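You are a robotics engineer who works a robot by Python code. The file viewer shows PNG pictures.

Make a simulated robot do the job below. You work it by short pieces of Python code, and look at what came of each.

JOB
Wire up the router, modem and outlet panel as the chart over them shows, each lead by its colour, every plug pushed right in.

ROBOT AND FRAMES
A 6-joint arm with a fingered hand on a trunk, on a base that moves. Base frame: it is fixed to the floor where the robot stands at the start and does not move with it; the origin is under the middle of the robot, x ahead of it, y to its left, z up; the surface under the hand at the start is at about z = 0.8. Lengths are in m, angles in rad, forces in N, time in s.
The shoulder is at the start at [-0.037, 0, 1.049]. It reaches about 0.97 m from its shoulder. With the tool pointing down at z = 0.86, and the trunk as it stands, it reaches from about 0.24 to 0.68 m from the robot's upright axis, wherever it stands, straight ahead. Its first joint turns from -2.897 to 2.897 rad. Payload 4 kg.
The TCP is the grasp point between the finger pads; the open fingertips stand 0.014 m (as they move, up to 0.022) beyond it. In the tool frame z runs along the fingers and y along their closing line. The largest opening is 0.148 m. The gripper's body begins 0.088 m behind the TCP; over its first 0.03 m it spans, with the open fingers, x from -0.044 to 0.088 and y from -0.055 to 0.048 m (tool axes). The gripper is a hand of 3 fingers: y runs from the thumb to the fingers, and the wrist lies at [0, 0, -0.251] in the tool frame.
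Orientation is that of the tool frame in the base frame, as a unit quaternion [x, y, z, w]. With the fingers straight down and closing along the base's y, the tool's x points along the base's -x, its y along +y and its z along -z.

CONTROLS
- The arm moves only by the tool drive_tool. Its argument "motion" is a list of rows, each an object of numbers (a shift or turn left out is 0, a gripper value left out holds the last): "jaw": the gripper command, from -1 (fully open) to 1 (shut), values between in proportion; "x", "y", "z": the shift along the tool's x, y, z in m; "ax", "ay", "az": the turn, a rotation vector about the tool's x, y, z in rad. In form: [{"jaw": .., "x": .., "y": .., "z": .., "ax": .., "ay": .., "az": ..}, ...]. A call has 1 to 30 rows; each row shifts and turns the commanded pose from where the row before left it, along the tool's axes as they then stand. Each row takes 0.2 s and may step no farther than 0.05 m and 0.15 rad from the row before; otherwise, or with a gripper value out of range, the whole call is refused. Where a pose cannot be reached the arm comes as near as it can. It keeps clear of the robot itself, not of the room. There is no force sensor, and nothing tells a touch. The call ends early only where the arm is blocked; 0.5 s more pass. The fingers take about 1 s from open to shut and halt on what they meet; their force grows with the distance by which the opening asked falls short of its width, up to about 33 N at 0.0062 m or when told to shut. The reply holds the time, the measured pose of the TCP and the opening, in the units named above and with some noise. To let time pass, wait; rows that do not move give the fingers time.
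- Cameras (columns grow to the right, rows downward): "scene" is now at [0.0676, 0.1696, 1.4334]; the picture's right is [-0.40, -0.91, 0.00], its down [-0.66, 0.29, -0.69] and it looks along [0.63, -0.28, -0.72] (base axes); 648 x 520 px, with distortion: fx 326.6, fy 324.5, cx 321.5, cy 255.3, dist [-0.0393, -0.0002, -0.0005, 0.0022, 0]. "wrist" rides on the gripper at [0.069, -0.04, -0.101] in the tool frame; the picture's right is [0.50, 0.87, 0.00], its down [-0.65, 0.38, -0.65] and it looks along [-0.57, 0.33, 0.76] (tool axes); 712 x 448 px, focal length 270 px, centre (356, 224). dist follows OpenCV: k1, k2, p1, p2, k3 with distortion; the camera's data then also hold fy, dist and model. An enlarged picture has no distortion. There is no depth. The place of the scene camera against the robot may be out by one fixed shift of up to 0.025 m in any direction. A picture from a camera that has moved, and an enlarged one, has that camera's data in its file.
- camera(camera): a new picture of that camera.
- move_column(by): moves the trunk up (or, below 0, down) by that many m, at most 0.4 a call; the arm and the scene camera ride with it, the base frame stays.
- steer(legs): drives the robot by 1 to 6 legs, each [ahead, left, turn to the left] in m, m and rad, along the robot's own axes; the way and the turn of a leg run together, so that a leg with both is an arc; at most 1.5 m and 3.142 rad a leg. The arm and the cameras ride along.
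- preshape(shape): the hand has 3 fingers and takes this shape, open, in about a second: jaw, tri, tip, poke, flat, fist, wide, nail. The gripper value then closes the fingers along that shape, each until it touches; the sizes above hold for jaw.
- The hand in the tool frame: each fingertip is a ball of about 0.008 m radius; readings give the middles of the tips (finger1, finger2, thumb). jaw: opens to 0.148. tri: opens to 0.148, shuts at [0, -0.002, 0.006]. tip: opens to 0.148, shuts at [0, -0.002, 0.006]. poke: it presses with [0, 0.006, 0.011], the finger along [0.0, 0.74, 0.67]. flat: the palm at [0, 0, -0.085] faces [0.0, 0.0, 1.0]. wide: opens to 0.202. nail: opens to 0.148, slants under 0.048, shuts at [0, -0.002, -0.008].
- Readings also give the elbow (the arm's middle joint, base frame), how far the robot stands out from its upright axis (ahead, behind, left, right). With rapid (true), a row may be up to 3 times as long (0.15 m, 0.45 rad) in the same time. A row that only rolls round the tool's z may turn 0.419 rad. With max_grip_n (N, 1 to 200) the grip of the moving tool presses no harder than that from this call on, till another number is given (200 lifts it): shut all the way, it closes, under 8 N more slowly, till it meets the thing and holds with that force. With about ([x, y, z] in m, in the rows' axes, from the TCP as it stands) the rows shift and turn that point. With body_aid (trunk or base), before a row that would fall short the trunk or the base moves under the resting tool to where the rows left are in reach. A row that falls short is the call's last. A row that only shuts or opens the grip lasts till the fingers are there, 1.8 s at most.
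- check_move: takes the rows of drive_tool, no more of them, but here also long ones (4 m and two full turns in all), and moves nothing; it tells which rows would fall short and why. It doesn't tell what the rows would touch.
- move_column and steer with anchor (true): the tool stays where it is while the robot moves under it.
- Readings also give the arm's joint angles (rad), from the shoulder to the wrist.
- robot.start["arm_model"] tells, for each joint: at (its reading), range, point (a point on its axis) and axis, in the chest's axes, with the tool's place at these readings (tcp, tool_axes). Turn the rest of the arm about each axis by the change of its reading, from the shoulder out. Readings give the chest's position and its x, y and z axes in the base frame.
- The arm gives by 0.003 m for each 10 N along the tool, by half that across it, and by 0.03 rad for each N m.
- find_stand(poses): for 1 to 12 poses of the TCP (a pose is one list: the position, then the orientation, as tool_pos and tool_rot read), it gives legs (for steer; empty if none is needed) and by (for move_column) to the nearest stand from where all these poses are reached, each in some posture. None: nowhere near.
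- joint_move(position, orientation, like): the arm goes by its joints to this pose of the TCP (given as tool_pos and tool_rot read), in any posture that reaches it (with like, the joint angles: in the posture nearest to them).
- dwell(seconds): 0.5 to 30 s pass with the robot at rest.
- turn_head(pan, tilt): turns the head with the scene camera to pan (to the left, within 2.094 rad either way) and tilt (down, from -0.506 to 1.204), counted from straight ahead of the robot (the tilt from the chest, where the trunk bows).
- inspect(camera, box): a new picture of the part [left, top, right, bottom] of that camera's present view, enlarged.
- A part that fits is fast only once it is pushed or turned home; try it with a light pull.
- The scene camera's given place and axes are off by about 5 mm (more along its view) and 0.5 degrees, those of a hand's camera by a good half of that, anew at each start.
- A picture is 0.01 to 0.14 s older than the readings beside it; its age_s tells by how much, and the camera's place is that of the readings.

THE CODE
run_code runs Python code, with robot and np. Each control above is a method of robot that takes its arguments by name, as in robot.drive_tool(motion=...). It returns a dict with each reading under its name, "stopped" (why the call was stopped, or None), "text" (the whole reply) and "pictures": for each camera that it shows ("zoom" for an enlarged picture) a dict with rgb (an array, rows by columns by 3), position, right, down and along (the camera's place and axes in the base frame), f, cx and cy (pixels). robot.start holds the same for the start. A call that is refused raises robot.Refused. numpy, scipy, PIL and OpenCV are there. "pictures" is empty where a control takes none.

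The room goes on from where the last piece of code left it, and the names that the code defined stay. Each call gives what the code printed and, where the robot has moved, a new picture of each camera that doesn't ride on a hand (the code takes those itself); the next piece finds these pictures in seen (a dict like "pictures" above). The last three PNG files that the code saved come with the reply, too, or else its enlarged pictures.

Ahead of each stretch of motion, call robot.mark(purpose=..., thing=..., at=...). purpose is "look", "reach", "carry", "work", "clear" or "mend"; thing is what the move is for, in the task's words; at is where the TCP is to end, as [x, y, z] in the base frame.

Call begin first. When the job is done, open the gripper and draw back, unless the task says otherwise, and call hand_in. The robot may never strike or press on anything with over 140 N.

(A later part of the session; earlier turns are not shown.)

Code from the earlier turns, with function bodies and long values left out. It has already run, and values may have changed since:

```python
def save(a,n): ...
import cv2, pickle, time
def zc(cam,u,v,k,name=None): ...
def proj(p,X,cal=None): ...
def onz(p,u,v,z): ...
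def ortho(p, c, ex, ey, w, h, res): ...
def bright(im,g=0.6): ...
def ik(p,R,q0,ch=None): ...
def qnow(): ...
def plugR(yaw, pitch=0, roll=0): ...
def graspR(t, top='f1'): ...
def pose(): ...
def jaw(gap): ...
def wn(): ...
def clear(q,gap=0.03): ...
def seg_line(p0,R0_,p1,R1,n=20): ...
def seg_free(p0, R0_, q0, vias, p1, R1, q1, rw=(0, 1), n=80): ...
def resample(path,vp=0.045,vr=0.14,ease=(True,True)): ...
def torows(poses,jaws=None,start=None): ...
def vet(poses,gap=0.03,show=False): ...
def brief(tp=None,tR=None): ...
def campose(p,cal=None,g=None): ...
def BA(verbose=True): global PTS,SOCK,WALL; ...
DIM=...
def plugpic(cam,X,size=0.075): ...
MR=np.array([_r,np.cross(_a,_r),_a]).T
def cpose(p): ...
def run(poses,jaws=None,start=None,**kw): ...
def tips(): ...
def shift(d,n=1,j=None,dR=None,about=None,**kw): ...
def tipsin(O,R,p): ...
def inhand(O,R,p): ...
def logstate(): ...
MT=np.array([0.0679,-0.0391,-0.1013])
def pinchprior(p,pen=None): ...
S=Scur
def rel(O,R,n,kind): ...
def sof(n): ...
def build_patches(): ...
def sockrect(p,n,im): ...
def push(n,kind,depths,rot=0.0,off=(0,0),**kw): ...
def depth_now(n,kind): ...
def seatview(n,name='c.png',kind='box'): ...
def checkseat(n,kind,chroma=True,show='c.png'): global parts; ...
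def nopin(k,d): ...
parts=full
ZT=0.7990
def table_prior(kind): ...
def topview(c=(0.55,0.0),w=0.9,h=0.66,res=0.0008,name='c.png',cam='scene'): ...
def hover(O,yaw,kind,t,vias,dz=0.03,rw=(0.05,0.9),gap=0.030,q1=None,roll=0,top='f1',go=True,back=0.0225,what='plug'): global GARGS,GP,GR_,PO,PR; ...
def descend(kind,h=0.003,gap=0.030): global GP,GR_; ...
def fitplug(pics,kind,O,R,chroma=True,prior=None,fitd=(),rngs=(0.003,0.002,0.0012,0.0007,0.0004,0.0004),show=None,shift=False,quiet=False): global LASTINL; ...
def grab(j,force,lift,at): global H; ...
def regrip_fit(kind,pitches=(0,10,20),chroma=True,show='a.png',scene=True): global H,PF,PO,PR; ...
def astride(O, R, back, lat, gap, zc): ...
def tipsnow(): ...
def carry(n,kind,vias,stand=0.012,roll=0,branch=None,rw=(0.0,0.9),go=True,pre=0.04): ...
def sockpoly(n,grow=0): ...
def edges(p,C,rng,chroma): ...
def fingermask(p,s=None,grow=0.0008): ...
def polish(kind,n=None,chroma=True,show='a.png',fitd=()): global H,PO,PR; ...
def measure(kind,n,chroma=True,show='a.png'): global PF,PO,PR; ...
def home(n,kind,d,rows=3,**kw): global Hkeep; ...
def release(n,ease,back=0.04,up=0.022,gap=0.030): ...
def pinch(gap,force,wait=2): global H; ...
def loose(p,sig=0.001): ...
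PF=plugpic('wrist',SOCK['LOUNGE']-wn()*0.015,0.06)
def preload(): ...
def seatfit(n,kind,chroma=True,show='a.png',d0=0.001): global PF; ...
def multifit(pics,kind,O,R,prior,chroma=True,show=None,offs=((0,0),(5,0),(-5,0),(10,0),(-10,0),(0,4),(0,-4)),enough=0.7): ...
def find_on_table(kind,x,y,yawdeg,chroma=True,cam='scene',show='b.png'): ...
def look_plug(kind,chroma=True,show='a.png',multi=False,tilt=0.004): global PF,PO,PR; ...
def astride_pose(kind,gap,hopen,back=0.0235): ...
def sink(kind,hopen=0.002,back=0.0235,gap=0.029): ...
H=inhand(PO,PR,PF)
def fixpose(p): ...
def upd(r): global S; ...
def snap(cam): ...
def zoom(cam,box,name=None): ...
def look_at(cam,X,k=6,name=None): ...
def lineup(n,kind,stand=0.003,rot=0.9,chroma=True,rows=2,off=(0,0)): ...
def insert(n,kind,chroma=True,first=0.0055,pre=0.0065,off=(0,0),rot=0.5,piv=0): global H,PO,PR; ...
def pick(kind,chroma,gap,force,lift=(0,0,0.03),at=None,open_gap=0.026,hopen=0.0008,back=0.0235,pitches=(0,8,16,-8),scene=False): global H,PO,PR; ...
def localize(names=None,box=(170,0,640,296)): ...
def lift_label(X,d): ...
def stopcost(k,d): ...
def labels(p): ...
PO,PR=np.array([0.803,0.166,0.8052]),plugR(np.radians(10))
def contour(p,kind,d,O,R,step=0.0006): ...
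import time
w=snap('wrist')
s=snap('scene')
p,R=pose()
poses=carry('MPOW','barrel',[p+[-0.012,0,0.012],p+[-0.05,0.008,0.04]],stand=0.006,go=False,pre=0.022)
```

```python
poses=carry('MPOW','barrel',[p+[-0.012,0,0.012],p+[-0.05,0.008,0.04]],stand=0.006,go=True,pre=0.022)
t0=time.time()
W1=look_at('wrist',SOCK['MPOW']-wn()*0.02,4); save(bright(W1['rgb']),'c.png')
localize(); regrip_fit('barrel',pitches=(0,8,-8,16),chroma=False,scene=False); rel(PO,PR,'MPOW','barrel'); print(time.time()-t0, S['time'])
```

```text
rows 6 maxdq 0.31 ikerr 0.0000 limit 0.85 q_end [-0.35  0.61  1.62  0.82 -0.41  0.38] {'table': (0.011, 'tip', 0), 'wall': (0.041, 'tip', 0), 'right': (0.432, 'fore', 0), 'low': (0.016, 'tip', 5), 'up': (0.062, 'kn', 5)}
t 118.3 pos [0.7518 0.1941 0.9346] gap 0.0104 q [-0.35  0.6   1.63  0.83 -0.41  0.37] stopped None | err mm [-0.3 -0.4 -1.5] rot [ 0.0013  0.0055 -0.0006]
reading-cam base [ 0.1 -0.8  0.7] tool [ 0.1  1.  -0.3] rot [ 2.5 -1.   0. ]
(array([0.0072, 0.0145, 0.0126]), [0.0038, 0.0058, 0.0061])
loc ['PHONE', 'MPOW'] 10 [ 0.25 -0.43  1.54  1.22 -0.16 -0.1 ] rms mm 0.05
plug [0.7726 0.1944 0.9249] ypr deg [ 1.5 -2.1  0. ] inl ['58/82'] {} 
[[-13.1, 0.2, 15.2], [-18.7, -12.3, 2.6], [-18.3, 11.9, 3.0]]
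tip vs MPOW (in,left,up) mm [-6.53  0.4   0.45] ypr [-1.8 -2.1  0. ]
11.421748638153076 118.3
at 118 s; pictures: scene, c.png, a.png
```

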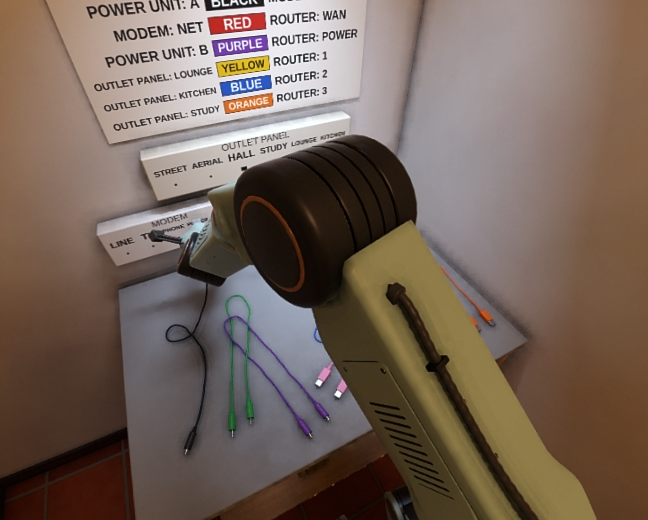

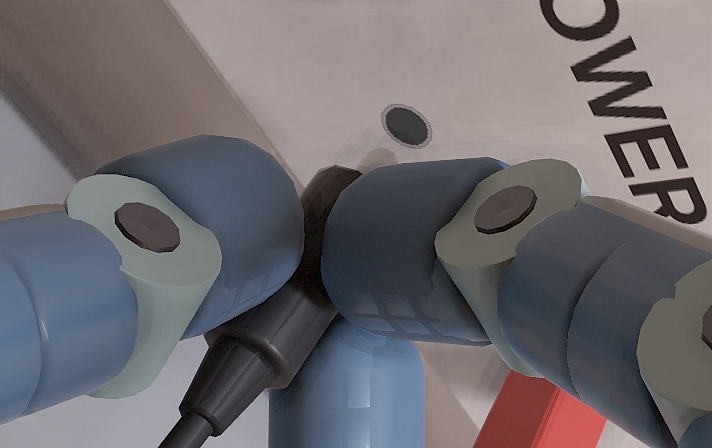

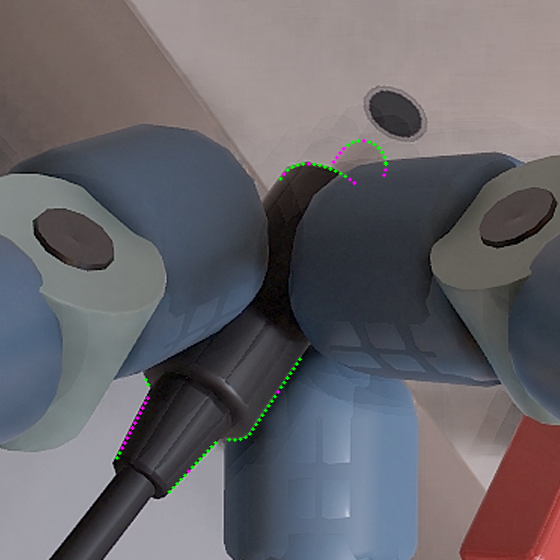

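```python
e=lineup('MPOW','barrel',stand=0.0015,rot=0.9,chroma=False,rows=1)
```

```text
t 118.9 pos [0.7569 0.1929 0.9363] gap 0.0104 q [-0.34  0.6   1.6   0.86 -0.34  0.31] stopped None | err mm [-0.5 -0.7  0.4] rot [ 0.0006 -0.003   0.0017]
(array([0.0072, 0.0145, 0.0126]), [0.0038, 0.0058, 0.0061])
loc ['PHONE'] 11 [-0.68 -2.26  0.42  0.12  0.1  -0.18] rms mm 0.04
plug [0.7773 0.1939 0.9254] ypr deg [ 3.4 -1.  -0. ] inl ['54/82'] {} 
tip vs MPOW (in,left,up) mm [-1.86 -0.11  0.7 ] ypr [ 0.1 -1.  -0. ]
[[-12.9, 0.2, 15.2], [-18.7, -12.2, 2.7], [-18.3, 11.9, 3.0]]
at 119 s; pictures: scene, a.png, c.png
```

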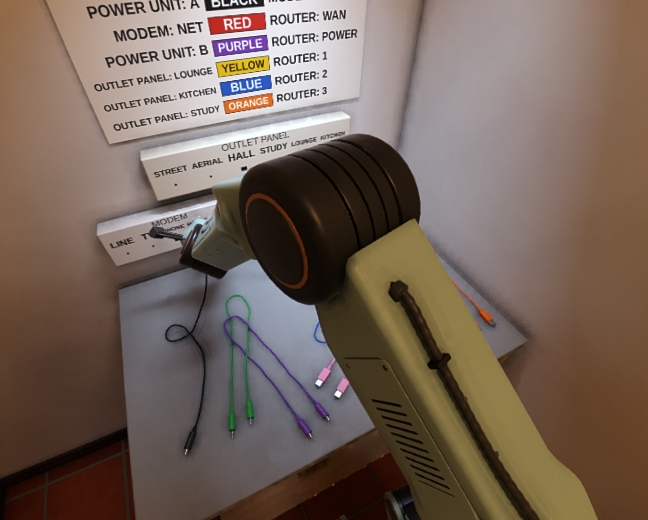

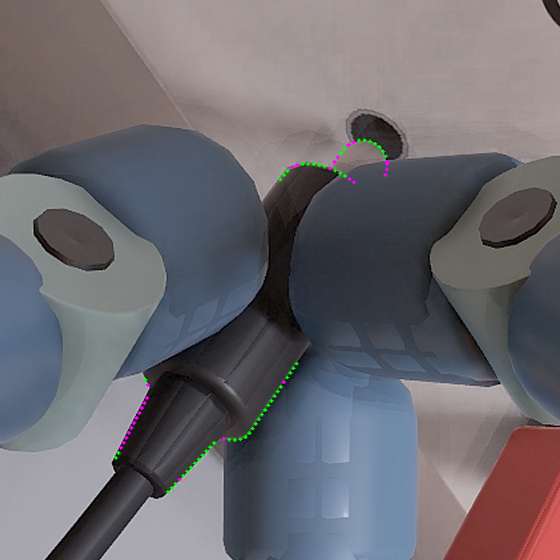

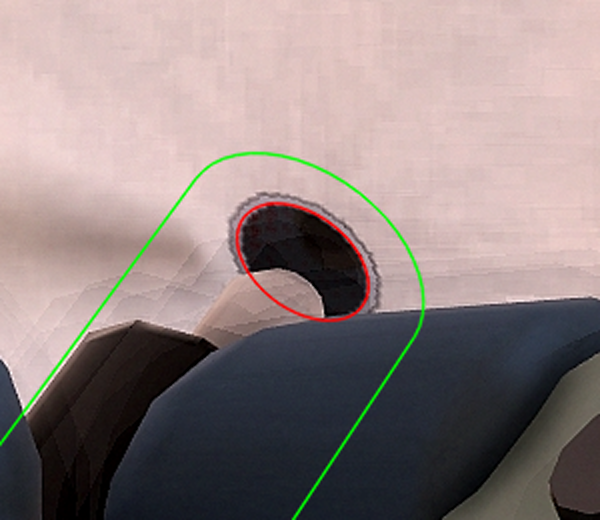

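```python
push('MPOW','barrel',[0.001,0.0045],rot=0.5); print(tips(),preload()); e=measure('barrel','MPOW',False); seatview('MPOW',kind='barrel'); print(tipsin(PO,PR,PF).tolist())
```

```text
t 119.8 pos [0.7617 0.194  0.9346] gap 0.0104 q [-0.33  0.61  1.57  0.9  -0.32  0.27] stopped None | err mm [-1.8  0.1 -1.3] rot [0.0034 0.0003 0.0006]
(array([0.0072, 0.0152, 0.0126]), [0.0038, 0.0054, 0.0061]) [ 0.0013 -0.0007  0.0001]
loc ['PHONE'] 11 [ 0.18 -0.16  0.58  0.64 -0.08 -0.17] rms mm 0.05
plug [0.7808 0.1948 0.9258] ypr deg [ 5.6 -7.  -0.1] inl ['56/72'] {} 
tip vs MPOW (in,left,up) mm [1.65 0.97 2.17] ypr [ 2.3 -7.  -0.1]
[[-9.5, 0.1, 15.6], [-17.9, -12.5, 3.5], [-15.8, 12.0, 4.0]]
at 120 s; pictures: scene, a.png, c.png
```

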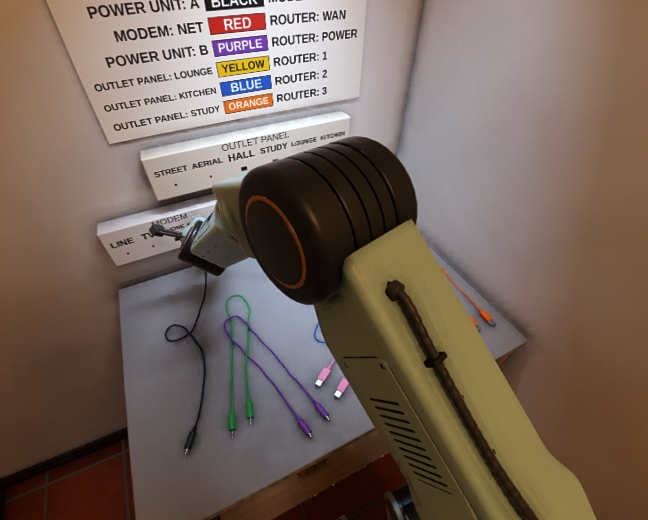

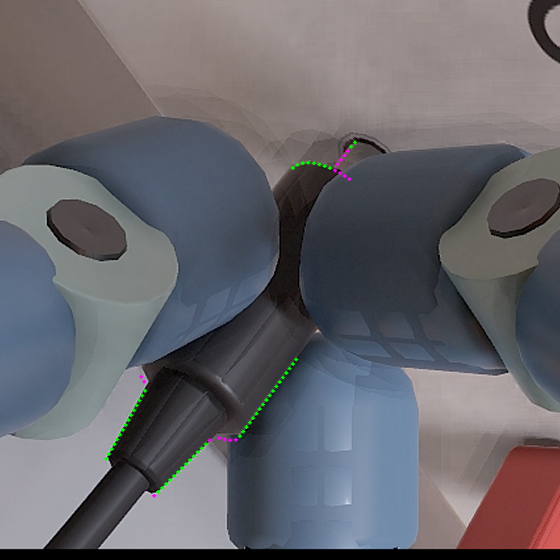

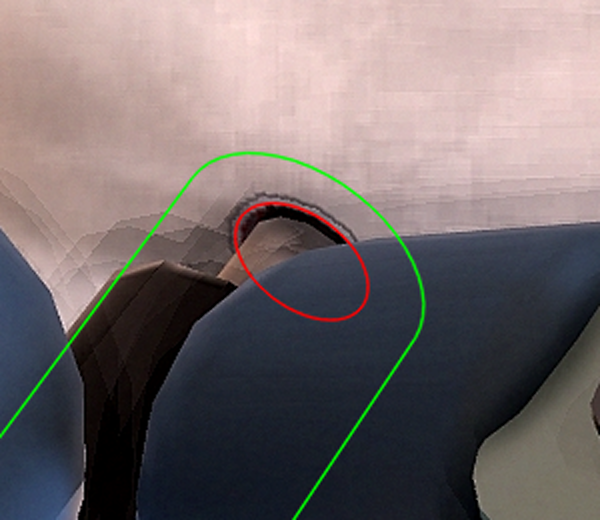

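```python
Rw=plugR(WALL[4])
def pinfit(n,kind,chroma,d0,show='b.png'):
    global PO,PR,PF,H
    PF=plugpic('wrist',SOCK[n]-wn()*(0.012+d0),0.06); Rw=plugR(WALL[4]); best=None
    def pr(O,R):
        s=((SOCK[n]-O)@Rw[:,0])/(R[:,0]@Rw[:,0]); return np.r_[((O+R[:,0]*s-SOCK[n])@Rw)[1:]/0.0002,np.ravel(pinchprior(PF)(O,R))*0.5]
    for dd in (0,0.002,-0.002):
        for pit in (0,-5):
            R0=Rw@plugR(0,np.radians(pit)); O,R,d=fitplug([PF],kind,SOCK[n]-R0[:,0]*(d0+dd),R0,prior=pr,chroma=chroma,rngs=(0.002,0.0012,0.0007,0.0004),quiet=True)
            if best is None or LASTINL>best[0]: best=(LASTINL,O,R)
    PO,PR,d=fitplug([PF],kind,best[1],best[2],prior=pr,chroma=chroma,rngs=(0.0006,0.0004,0.0004),show=show); H=inhand(PO,PR,PF)
    print('face mm',np.round((PO-SOCK[n])@Rw*1000,2)); print(tipsin(PO,PR,PF).tolist()); return rel(PO,PR,n,kind)
pinfit('MPOW','barrel',False,0.008)
```

```text
plug [0.7816 0.1942 0.9245] ypr deg [ 3.5 -2.9 -0. ] inl ['42/66'] {} 
face mm [-7.39 -0.09 -0.35]
[[-11.2, 0.4, 16.2], [-18.3, -12.5, 3.5], [-17.1, 12.1, 4.2]]
tip vs MPOW (in,left,up) mm [ 2.39 -0.06  0.14] ypr [ 0.2 -2.9 -0. ]
at 120 s; pictures: b.png
```

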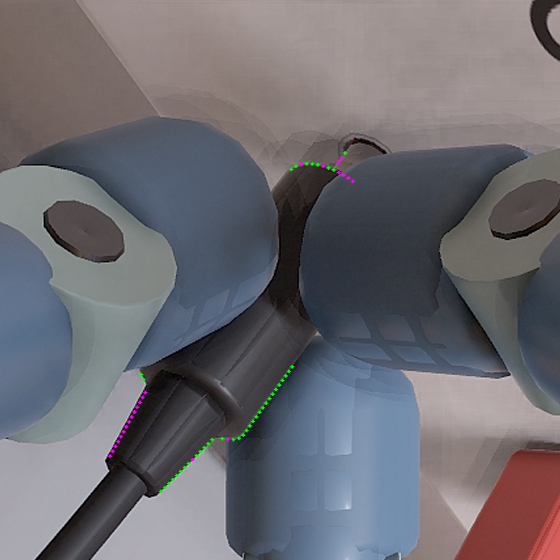

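```python
upd(robot.drive_tool(motion=shift(wn()*0.0055+[0,0,0.0012],2),max_grip_n=8)); brief(); print(tips(),preload()); localize(); pinfit('MPOW','barrel',False,0.003); seatview('MPOW',kind='barrel');
```

```text
t 120.7 pos [0.7678 0.1928 0.9357] gap 0.0078 q [-0.33  0.62  1.54  0.93 -0.31  0.24] stopped None
(array([0.006 , 0.0095, 0.0114]), [0.0038, 0.0052, 0.0052]) [0.0008 0.0003 0.0005]
loc ['PHONE', 'A'] 11 [-0.16 -0.75 -0.37  0.83  0.17 -0.3 ] rms mm 0.04
plug [0.7855 0.1948 0.9251] ypr deg [-2.2  4.4  0. ] inl ['12/52'] {} 
face mm [-3.42  0.32  0.27]
[[-11.9, 0.1, 13.6], [-14.9, -8.9, 3.5], [-17.3, 8.9, 2.4]]
tip vs MPOW (in,left,up) mm [ 6.3  -0.61 -0.48] ypr [-5.5  4.4  0. ]
at 121 s; pictures: scene, b.png, c.png
```

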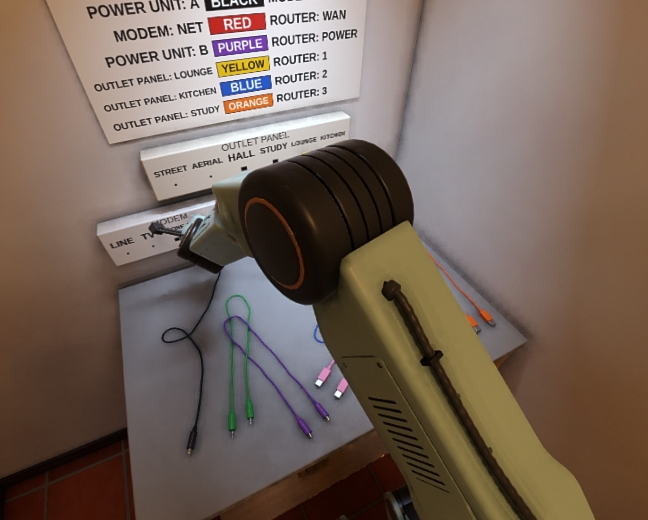

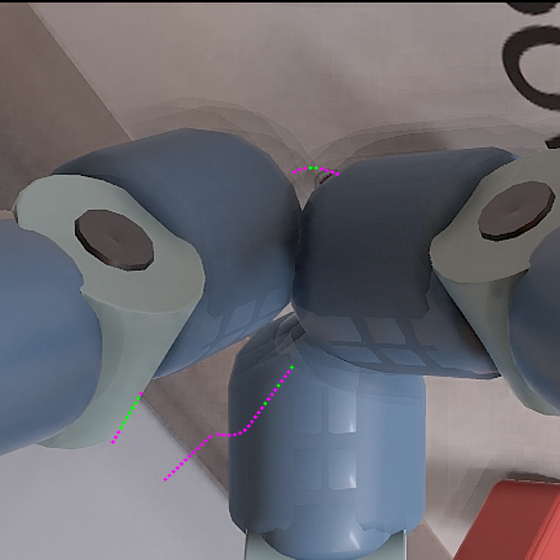

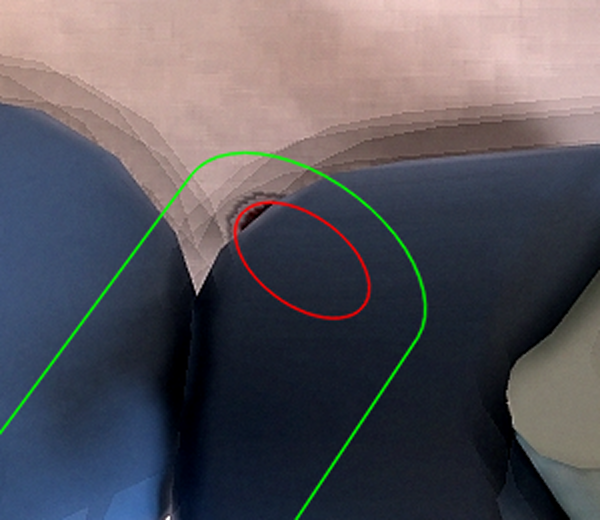

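```python
w=snap('wrist'); save(bright(w['rgb']),'a.png')
z=zc('scene',215,285,4); save(bright(z['rgb']),'b.png')
print(S['text'])
```

```text
time: 120.7
tool_pos: [0.7678, 0.1928, 0.9357]
tool_rot: [0.841, 0.252, 0.467, 0.108]
finger_gap: 0.0078
shape: jaw
fingertips: [[0.0054, 0.0026, 0.0038], [-0.0082, 0.0047, 0.0052], [-0.0002, -0.0114, 0.0052]]
joint angles: [-0.328, 0.623, 0.0, 1.543, 0.93, -0.311, 0.237]
elbow: [0.3029, 0.0826, 1.2847]
joints allow a turn about the tool's z of: [2.793, -3.142]
trunk travel left (down, up): [-0.2, 0.117]
robot x, y, heading: [0.0573, -0.0016, -0.003]
stands out: [0.731, 0.309, 0.358, 0.26]
chest position: [-0.0132, -0.0, 1.0546]
chest axes: [[0.9839, 0.0, -0.1788], [0.0, 1.0, 0.0], [0.1788, 0.0, 0.9839]]
head pan, tilt: [-0.4, 0.778]
at 121 s; pictures: a.png, b.png
```

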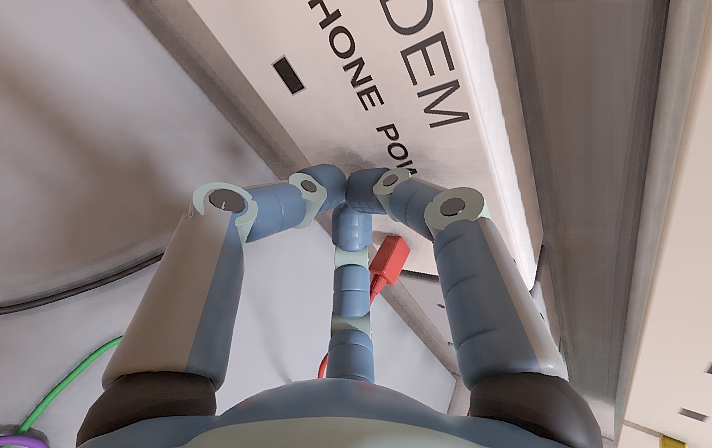

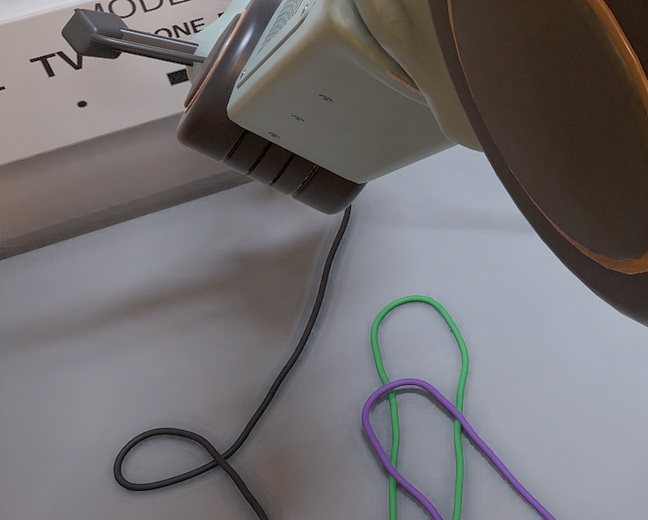

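```python
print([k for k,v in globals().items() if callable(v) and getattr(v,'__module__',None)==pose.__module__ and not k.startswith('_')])
im=ortho(w,np.array([0.76,0.19,ZT+0.003]),[0,-1,0],[-1,0,0],0.24,0.24,0.0004); im=bright(im)
for v in np.arange(-1,1,0.02):
    x=int(round(300-(v-0.19)/0.0004)); y=int(round(300-(v-0.76)/0.0004))
    if 0<=x<600: cv2.line(im,(x,0),(x,600),(255,255,255),1); cv2.putText(im,'%.2f'%v,(x+2,12),0,0.4,(0,255,255),1)
    if 0<=y<600: cv2.line(im,(0,y),(600,y),(255,255,255),1); cv2.putText(im,'%.2f'%v,(2,y-2),0,0.4,(0,255,255),1)
save(im,'a.png')
z=zc('wrist',250,210,4); save(bright(z['rgb']),'b.png')
```

```text
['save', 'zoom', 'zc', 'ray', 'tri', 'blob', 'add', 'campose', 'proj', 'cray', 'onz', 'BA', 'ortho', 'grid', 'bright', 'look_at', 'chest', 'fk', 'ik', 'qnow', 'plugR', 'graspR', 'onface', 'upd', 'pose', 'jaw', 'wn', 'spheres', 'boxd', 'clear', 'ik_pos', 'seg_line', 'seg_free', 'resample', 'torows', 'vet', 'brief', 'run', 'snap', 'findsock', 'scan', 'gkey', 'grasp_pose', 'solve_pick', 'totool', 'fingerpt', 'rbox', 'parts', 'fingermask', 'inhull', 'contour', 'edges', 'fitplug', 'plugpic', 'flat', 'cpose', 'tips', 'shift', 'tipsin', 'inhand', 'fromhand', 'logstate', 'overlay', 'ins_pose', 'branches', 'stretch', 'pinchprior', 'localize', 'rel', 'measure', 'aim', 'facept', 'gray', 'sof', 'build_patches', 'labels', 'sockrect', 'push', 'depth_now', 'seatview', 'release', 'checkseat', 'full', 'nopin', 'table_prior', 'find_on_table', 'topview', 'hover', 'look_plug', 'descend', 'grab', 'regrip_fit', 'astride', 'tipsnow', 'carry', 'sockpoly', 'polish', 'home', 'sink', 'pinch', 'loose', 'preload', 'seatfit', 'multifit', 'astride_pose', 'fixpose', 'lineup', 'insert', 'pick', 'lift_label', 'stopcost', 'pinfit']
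at 121 s; pictures: a.png, b.png
```

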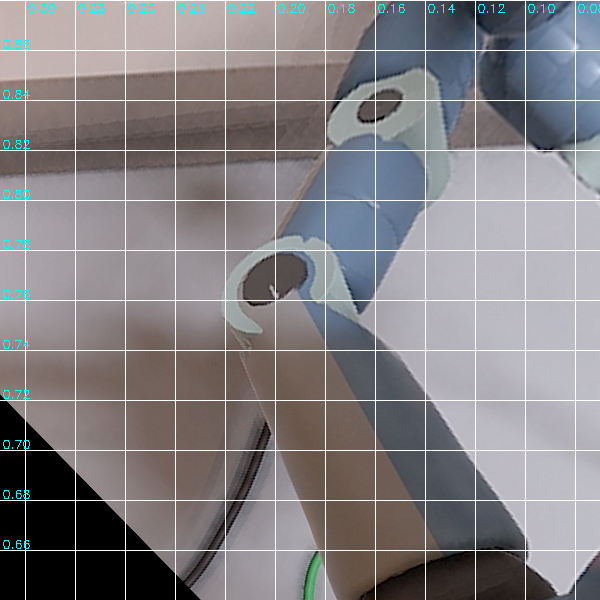

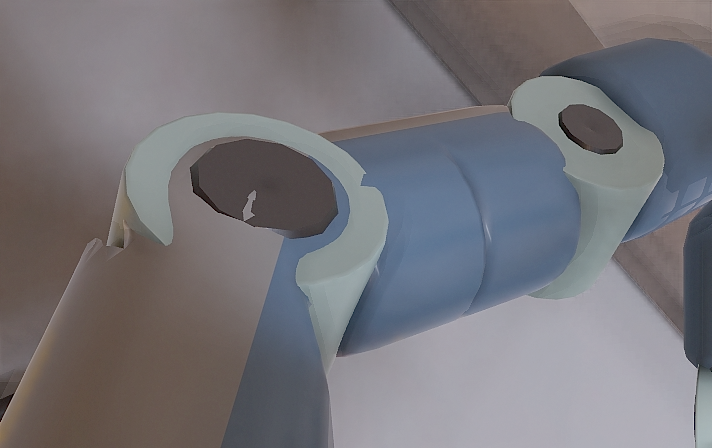

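```python
def wview(p,R,X):
    o=p+R@MT; Rc=R@MR; Y=(np.atleast_2d(X)-o)@Rc; return np.round(Y[:,:2]/Y[:,2:]*270+[356,224]).astype(int).tolist()
Oe=np.array([0.797,0.181,ZT+0.0062]); ye=np.radians(-12); Rg=plugR(ye)@graspR(np.radians(60))
X=np.array([Oe,Oe-plugR(ye)[:,0]*0.035])
print(wview(*pose(),X))
for c in [(0.735,0.195,0.865),(0.745,0.192,0.85),(0.755,0.19,0.84),(0.765,0.188,0.83),(0.73,0.195,0.84)]:
    q,e=ik(np.array(c),Rg,qnow()); print(c,wview(np.array(c),Rg,X),np.round(q,2),{k:(round(v[0],3),v[1]) for k,v in clear(q).items()})
```

```text
[[271, 197], [238, 219]]
(0.735, 0.195, 0.865) [[333, 150], [308, 183]] [-0.44  0.76  1.57  1.11 -0.67  0.33] {'table': (np.float64(0.045), 'tip'), 'wall': (np.float64(0.075), 'tip'), 'right': (np.float64(0.523), 'fore'), 'low': (np.float64(0.033), 'tip'), 'up': (np.float64(0.108), 'cam')}
(0.745, 0.192, 0.85) [[340, 155], [314, 191]] [-0.43  0.81  1.53  1.09 -0.66  0.34] {'table': (np.float64(0.03), 'tip'), 'wall': (np.float64(0.065), 'tip'), 'right': (np.float64(0.521), 'fore'), 'low': (np.float64(0.033), 'tip'), 'up': (np.float64(0.109), 'cam')}
(0.755, 0.19, 0.84) [[344, 162], [316, 202]] [-0.42  0.84  1.48  1.09 -0.65  0.33] {'table': (np.float64(0.02), 'tip'), 'wall': (np.float64(0.055), 'tip'), 'right': (np.float64(0.52), 'fore'), 'low': (np.float64(0.036), 'tip'), 'up': (np.float64(0.109), 'cam')}
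(0.765, 0.188, 0.83) [[349, 171], [319, 215]] [-0.4   0.88  1.44  1.09 -0.64  0.32] {'table': (np.float64(0.01), 'tip'), 'wall': (np.float64(0.045), 'tip'), 'right': (np.float64(0.519), 'fore'), 'low': (np.float64(0.031), 'kn'), 'up': (np.float64(0.11), 'cam')}
(0.73, 0.195, 0.84) [[361, 138], [337, 172]] [-0.44  0.81  1.58  1.06 -0.69  0.4 ] {'table': (np.float64(0.02), 'tip'), 'wall': (np.float64(0.08), 'tip'), 'right': (np.float64(0.526), 'fore'), 'low': (np.float64(0.05), 'tip'), 'up': (np.float64(0.127), 'cam')}
at 121 s; pictures: none, as the robot has not moved
```

```python
c=np.array([0.752,0.190,0.843]); q1,e=ik(c,Rg,qnow())
poses=resample(seg_free(*pose(),qnow(),[np.array([0.744,0.194,0.915]),np.array([0.740,0.194,0.87])],c,Rg,q1,rw=(0.05,0.9))); vet(poses)
robot.mark(purpose='mend',thing='black lead, fallen plug',at=[0.776,0.186,0.817])
run(poses,[jaw(0.026)]*len(poses)); logstate()
w=snap('wrist'); save(bright(w['rgb']),'a.png'); save(bright(zc('wrist',335,180,4)['rgb']),'c.png')
```

```text
rows 5 maxdq 0.14 ikerr 0.0000 limit 0.95 q_end [-0.42  0.83  1.5   1.09 -0.65  0.33] {'table': (0.023, 'tip', 4), 'wall': (0.052, 'tip', 0), 'right': (0.474, 'fore', 0), 'low': (0.007, 'tip', 0), 'up': (0.056, 'kn', 0)}
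t 122.2 pos [0.7544 0.19   0.843 ] gap 0.0268 q [-0.42  0.83  1.5   1.09 -0.65  0.33] stopped None | err mm [2.4 0.  0. ] rot [-0.0032  0.0013  0.0017]
reading-cam base [ 2.  -1.2 -1. ] tool [-0.2  0.8  2.4] rot [ 1.1 -0.4  2. ]
at 122 s; pictures: scene, a.png, c.png
```

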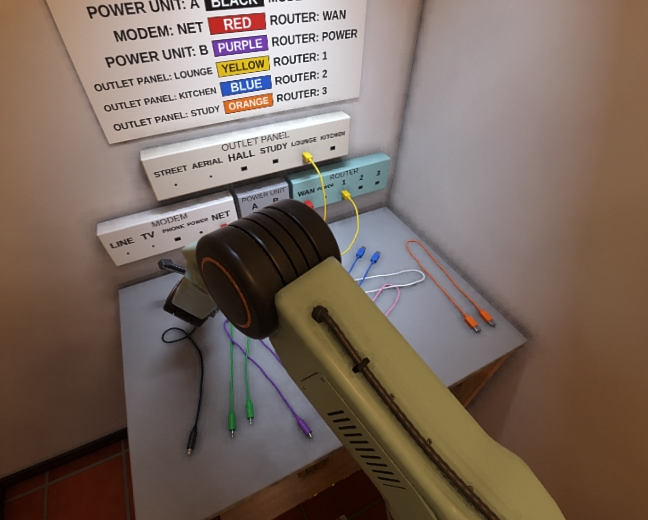

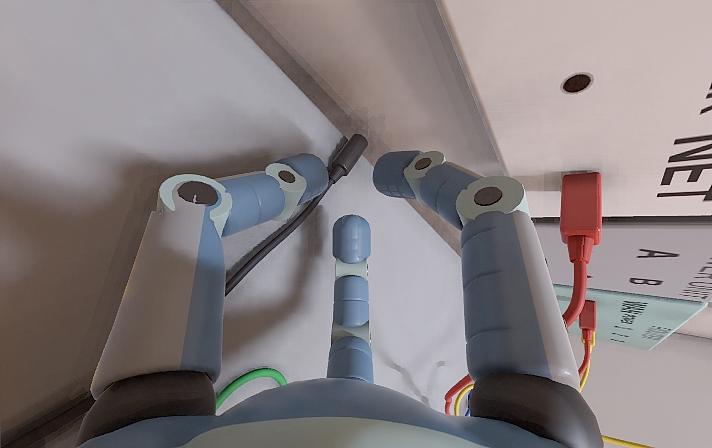

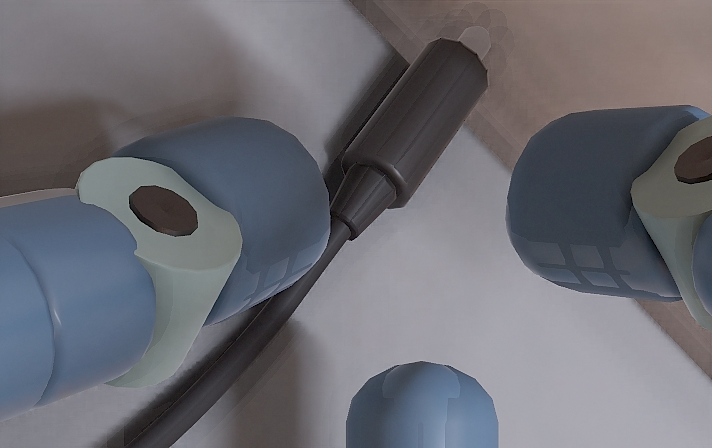

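```python
localize()
zz=zc('wrist',335,180,4); a=onz(zz,465,58,ZT+0.0062); b=onz(zz,375,178,ZT+0.0062); print(a,b)
O,yw=find_on_table('barrel',a[0],a[1],np.degrees(np.arctan2(*(a-b)[1::-1])),False,cam='wrist'); 
def wtop(p,c,w=0.3,res=0.0004,z=0.003,st=0.02):
    im=bright(ortho(p,np.array([c[0],c[1],ZT+z]),[0,-1,0],[-1,0,0],w,w,res)); n=im.shape[0]; ov=im.copy()
    for v in np.arange(-1,1,st):
        x=int(round(n/2-(v-c[1])/res)); y=int(round(n/2-(v-c[0])/res))
        if 0<=x<n: cv2.line(ov,(x,0),(x,n),(255,255,255),1); [cv2.putText(q,'%.2f'%v,(x+2,12),0,0.4,(0,255,255),1) for q in (im,ov)]
        if 0<=y<n: cv2.line(ov,(0,y),(n,y),(255,255,255),1); [cv2.putText(q,'%.2f'%v,(2,y-2),0,0.4,(0,255,255),1) for q in (im,ov)]
    return cv2.addWeighted(im,0.7,ov,0.3,0)
save(wtop(snap('wrist'),(0.70,0.14)),'a.png')
```

```text
loc ['MPOW'] 0 [-0.35 -0.46  0.25 -0.03 -0.03 -0.09] rms mm 0.01
[0.823  0.1681 0.8052] [0.7903 0.176  0.8052]
plug [0.8193 0.1695 0.8052] ypr deg [-11.5  -0.    0. ] inl ['62/148'] {}
at 122 s; pictures: b.png, a.png
```

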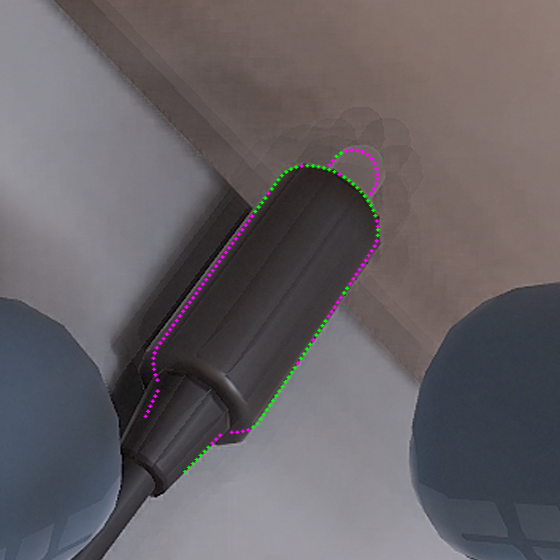

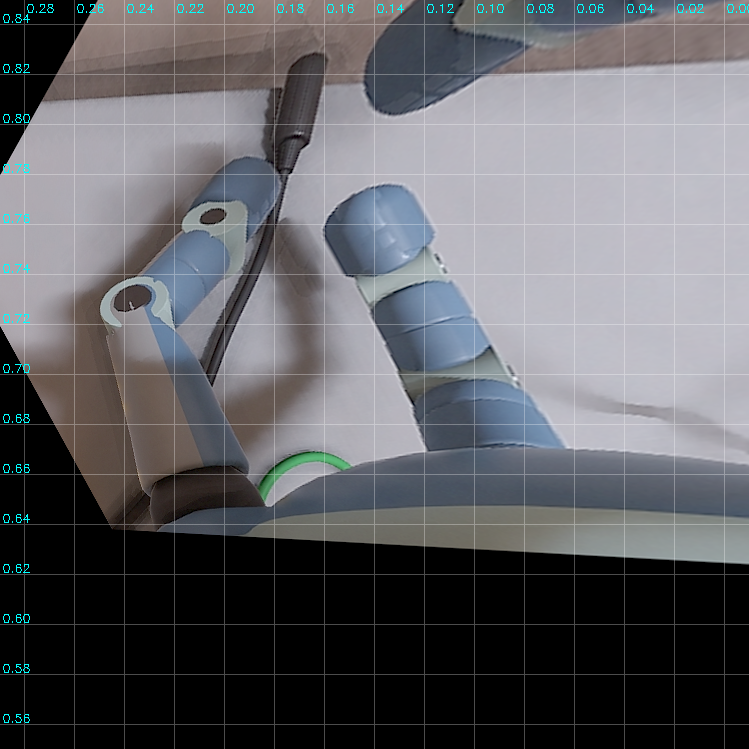

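```python
PF=plugpic('wrist',O-plugR(yw)[:,0]*0.01,0.06)
res_=[]
for dz,pit in ((0,0),(0.003,0),(0,8),(0.002,5),(0.005,0)):
    o_,_=campose(PF); Og=O+(o_-O)*dz/(o_[2]-O[2])
    O1,R1,d=fitplug([PF],'barrel',Og,plugR(yw,np.radians(pit)),chroma=False,rngs=(0.0015,0.001,0.0007,0.0005,0.0004)); res_.append((LASTINL,O1,R1))
b_=max(res_,key=lambda r:r[0]); O1,R1,d=fitplug([PF],'barrel',b_[1],b_[2],chroma=False,rngs=(0.0005,0.0004),show='b.png')
print(campose(PF)[0], WALL)
```

```text
plug [0.8125 0.1749 0.8122] ypr deg [-10.4  -4.4  -0. ] inl ['119/148'] {} 
plug [0.8125 0.1749 0.8122] ypr deg [-10.4  -4.3  -0. ] inl ['118/148'] {} 
plug [0.8125 0.175  0.8122] ypr deg [-10.3  -4.6   0. ] inl ['117/148'] {} 
plug [0.8125 0.175  0.8123] ypr deg [-10.4  -4.4   0. ] inl ['117/148'] {} 
plug [0.8125 0.175  0.8123] ypr deg [-10.4  -4.3  -0. ] inl ['116/147'] {} 
plug [0.8125 0.175  0.8123] ypr deg [-10.3  -4.6  -0.1] inl ['115/148'] {} 
[0.699  0.268  0.9288] [0.8003 0.8006 0.9249 1.0646 0.0584 0.7987]
at 122 s; pictures: b.png
```

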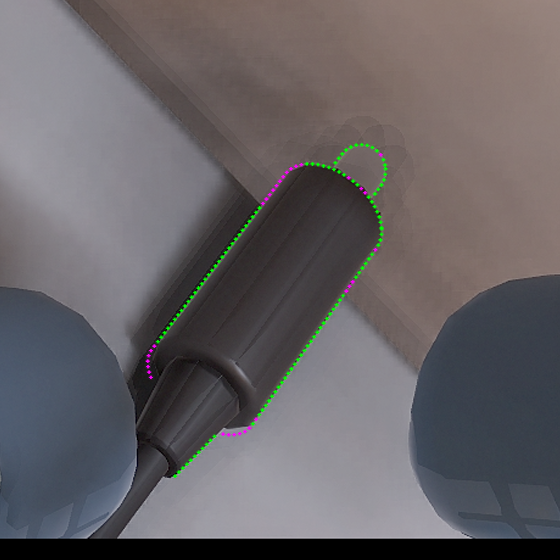

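```python
Xc=O-plugR(yw)[:,0]*0.012
ims=[look_at('wrist',Xc,6) for _ in range(3)]
a=np.mean([i['rgb'].astype(float) for i in ims],0); a=np.clip(a/110,0,1)**0.7*255; a=a.astype(np.uint8)
def outline(im,p,kind,O,R,col):
    for V in parts(kind,DIM[kind]):
        h=cv2.convexHull(proj(p,O+V@R.T).astype(np.float32)); cv2.polylines(im,[np.round(h*8).astype(np.int32)],True,col,1,cv2.LINE_AA,3)
b=a.copy(); outline(b,ims[0],'barrel',O,plugR(yw),(0,255,0))
save(cv2.resize(np.hstack([a[:,180:530],b[:,180:530]]),None,fx=1.8,fy=1.8,interpolation=cv2.INTER_CUBIC),'a.png')
```

```text
at 122 s; pictures: a.png
```

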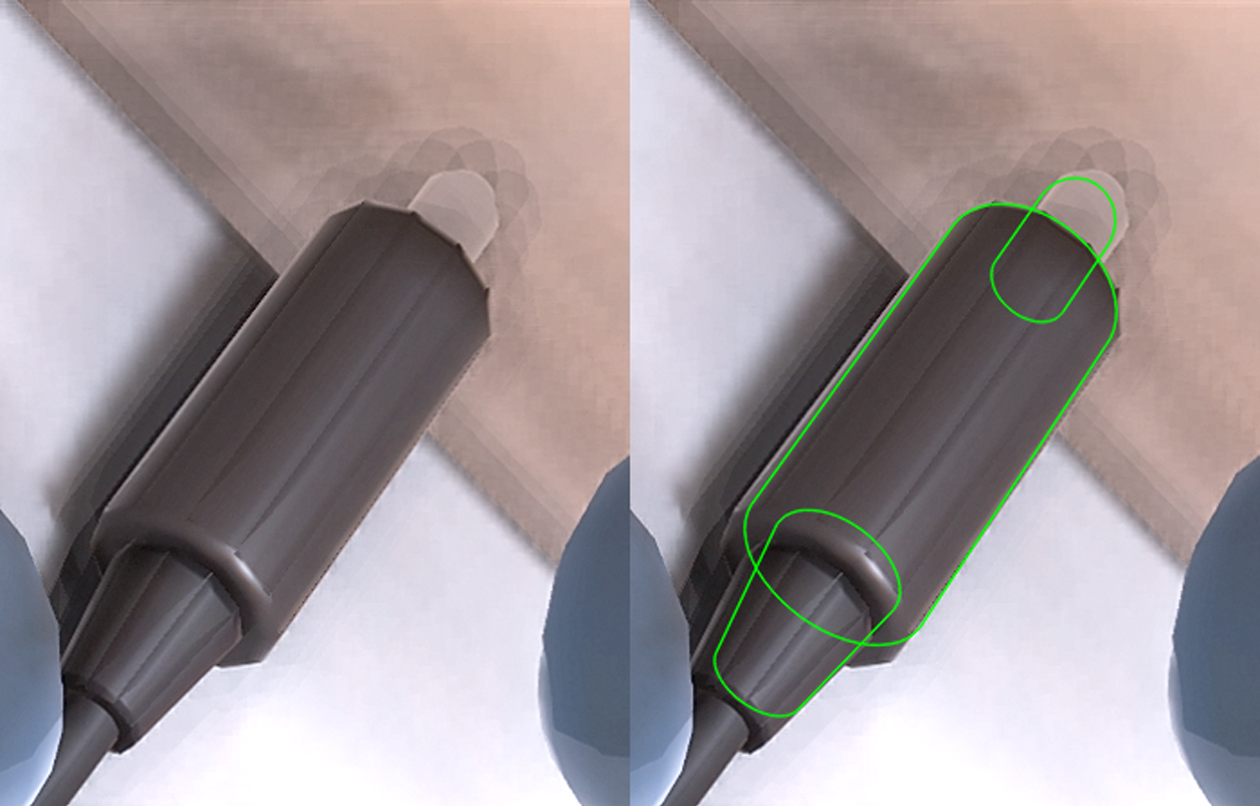

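```python
PA=PF; OA,RA=O1.copy(),R1.copy()
yw=np.radians(-11); GARGS=dict(t=np.radians(60),back=0.022,roll=0,top='f1')
PO,PR=np.array([0.814,0.174,0.8105]),plugR(yw)
p1,R1=astride_pose('barrel',0.026,0.012,0.024); print(p1, {k:(round(v[0],3),v[1]) for k,v in clear(ik(p1,R1,qnow())[0],0.026).items()})
run(resample(seg_line(*pose(),p1,R1),vp=0.02)); logstate()
PF=plugpic('wrist',PO-PR[:,0]*0.01,0.06)
PO,PR,d=fitplug([PA,PF],'barrel',OA,RA,chroma=False,rngs=(0.002,0.0015,0.001,0.0007,0.0005,0.0004),show='b.png'); print(tipsin(PO,PR,PF).tolist())
save(bright(snap('wrist')['rgb']),'a.png')
```

```text
[0.7896 0.1787 0.8342] {'table': (np.float64(0.015), 'tip'), 'wall': (np.float64(0.022), 'tip'), 'right': (np.float64(0.507), 'fore'), 'low': (np.float64(0.008), 'kn'), 'up': (np.float64(0.094), 'cam')}
t 123.0 pos [0.787  0.1777 0.8342] gap 0.0263 q [-0.37  0.9   1.37  1.1  -0.59  0.27] stopped None | err mm [-2.6 -1.  -0. ] rot [-0.0052 -0.0004 -0.0027]
reading-cam base [-0.4 -1.4  0.9] tool [-0.1  1.6 -0.6] rot [-0.6  1.2  2.5]
plug [0.8171 0.1715 0.8079] ypr deg [-10.   -6.2  -0.1] inl ['72/150', '45/130'] {} 
[[-10.9, 1.2, 41.8], [-28.8, -16.0, 16.4], [-28.9, 20.0, 17.1]]
at 123 s; pictures: scene, b.png, a.png
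```

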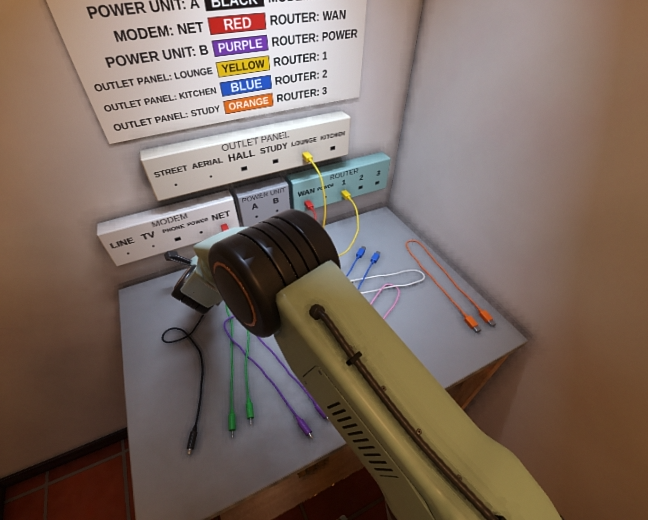

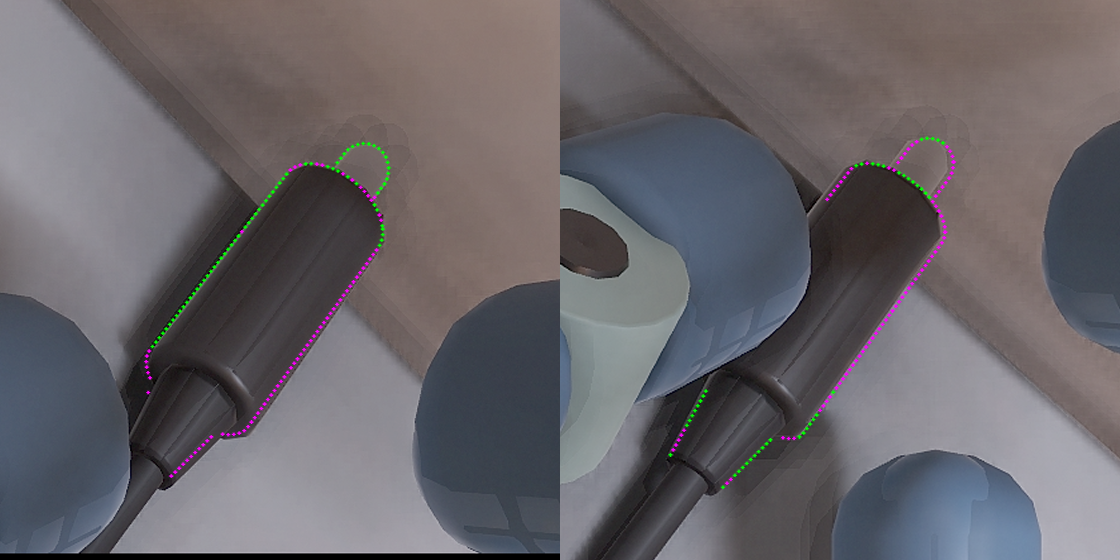

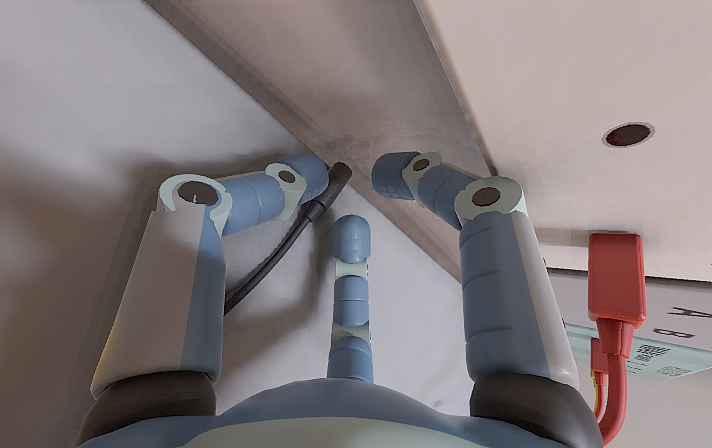

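```python
localize(); PF=plugpic('wrist',PO-PR[:,0]*0.01,0.06)
for Og,Rg_ in ((OA,RA),(np.array([0.8193,0.1695,0.8052]),plugR(yw))):
    O1,R1,d=fitplug([PF],'barrel',Og,Rg_,chroma=False,rngs=(0.003,0.002,0.0015,0.001,0.0007,0.0005,0.0004),show='a.png')
O2,R2,d=fitplug([PF,PA],'barrel',O1,R1,chroma=False,rngs=(0.002,0.0015,0.001,0.0007,0.0005,0.0004),show='b.png',shift=True)
print(tipsin(O1,R1,PF).tolist())
```

```text
loc ['MPOW'] 0 [-0.2  -0.1   1.63 -0.07 -0.07 -0.03] rms mm 0.01
plug [0.8154 0.1732 0.811 ] ypr deg [-10.4  -4.4  -0. ] inl ['104/126'] {} 
plug [0.8154 0.1732 0.8109] ypr deg [-10.4  -4.5  -0. ] inl ['104/126'] {} 
plug [0.8147 0.1738 0.8117] ypr deg [-10.5  -4.2  -0. ] inl ['98/126', '119/148'] {} [[0.0, -0.0], [-6.8, 5.6]]
[[-10.5, -0.3, 39.9], [-27.5, -17.7, 14.0], [-27.8, 18.3, 14.6]]
at 123 s; pictures: a.png, b.png
```

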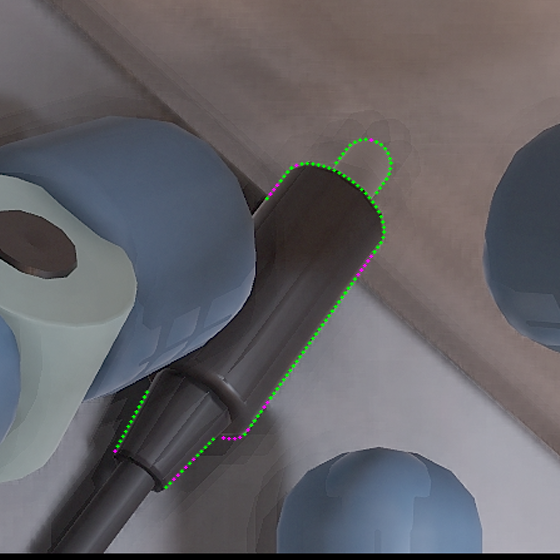

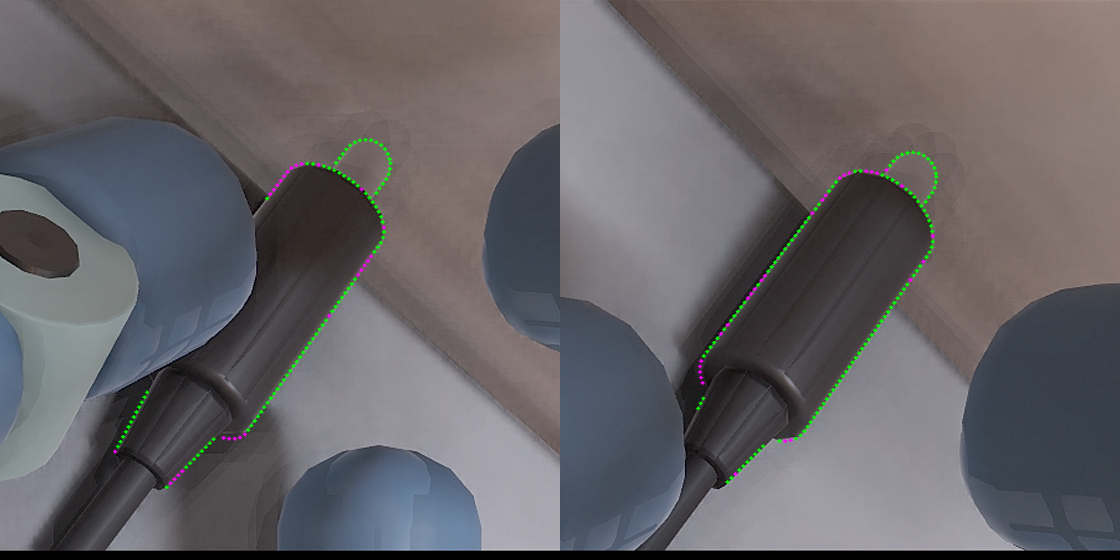

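```python
PO,PR=np.array([0.8165,0.1722,0.8052]),plugR(np.radians(-10.4))
p1,R1=astride_pose('barrel',0.026,-0.0015,0.0225); print(p1)
cp,cR=cpose(PF); pl=plugR(WALL[4])@preload(); print('cmd-meas',pl)
rows=torows([(p1+[0,0,0.005],R1),(p1,R1)],start=(cp,cR))+[{},{'jaw':jaw(0.008)},{},{}]
upd(robot.drive_tool(motion=rows,max_grip_n=4)); brief(p1,R1); print(tips(),preload())
PO,PR=np.array([0.8165,0.1722,0.8075]),plugR(np.radians(-10.4),np.radians(-4))
H=inhand(PO,PR,snap('wrist')); regrip_fit('barrel',pitches=(0,5,-5),chroma=False,scene=False)
save(bright(snap('wrist')['rgb']),'b.png')
```

```text
[0.7935 0.1764 0.8154]
cmd-meas [ 0.0004  0.002  -0.0002]
t 124.8 pos [0.795  0.1773 0.816 ] gap 0.0139 q [-0.36  0.94  1.34  1.06 -0.57  0.3 ] stopped None | err mm [1.5 0.9 0.6] rot [0.0015 0.002  0.004 ]
(array([0.0093, 0.014 , 0.0128]), [0.0032, 0.0055, 0.0046]) [-0.0013 -0.0002 -0.0009]
plug [0.8177 0.1737 0.8082] ypr deg [-9.  -3.  -0.1] inl ['54/90'] {} 
[[-13.9, -0.2, 15.6], [-20.0, -12.4, 2.5], [-21.1, 12.0, 1.7]]
at 125 s; pictures: scene, a.png, b.png
```

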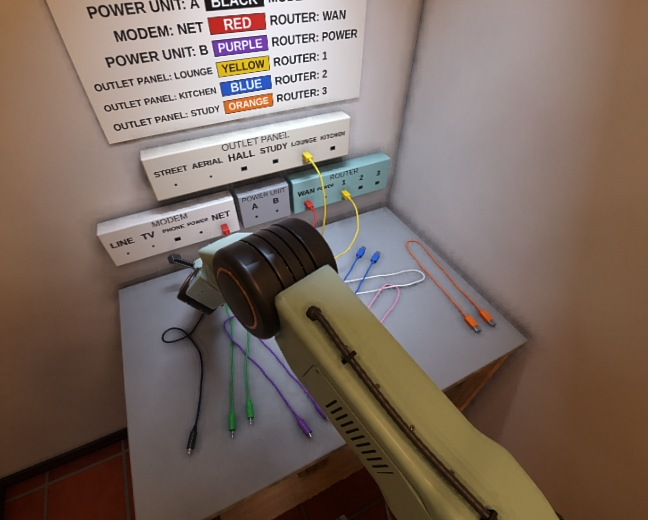

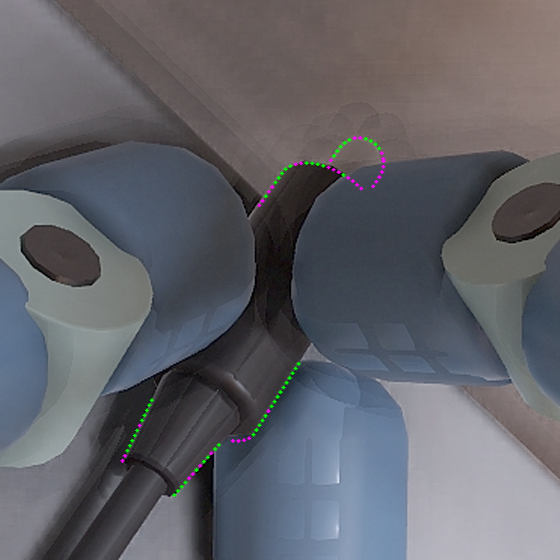

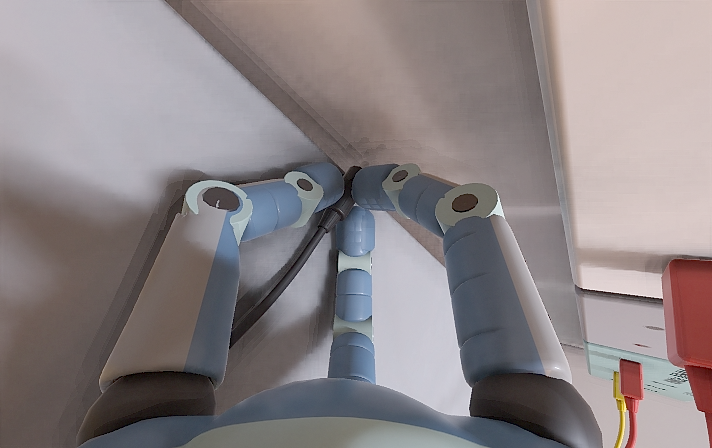

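```python
print(S['chest position'],S['chest axes'])
z=zc('scene',215,285,4); save(bright(z['rgb']),'a.png')
for nm,L in dict(gl=[(410,298),(385,308),(375,335),(380,370),(392,405),(395,450),(393,500)],gr=[(440,310),(455,330),(465,365),(458,420)],pu=[(365,410),(385,385),(410,381),(450,405)],bk=[(347,210),(325,280),(300,350),(255,420),(225,458)]).items():
    print(nm,[np.round(onz(z,u,v,ZT+0.0022)[:2],3).tolist() for u,v in L])
```

```text
[-0.0133, -0.0, 1.0546] [[0.9839, 0.0, -0.1787], [0.0, 1.0, 0.0], [0.1787, 0.0, 0.9839]]
gl [[0.67, 0.159], [0.668, 0.175], [0.649, 0.185], [0.622, 0.187], [0.594, 0.186], [0.564, 0.19], [0.533, 0.198]]
gr [[0.653, 0.143], [0.634, 0.139], [0.606, 0.139], [0.569, 0.152]]
pu [[0.597, 0.201], [0.61, 0.187], [0.607, 0.172], [0.581, 0.154]]
bk [[0.761, 0.182], [0.705, 0.206], [0.656, 0.229], [0.615, 0.261], [0.596, 0.28]]
at 125 s; pictures: a.png
```

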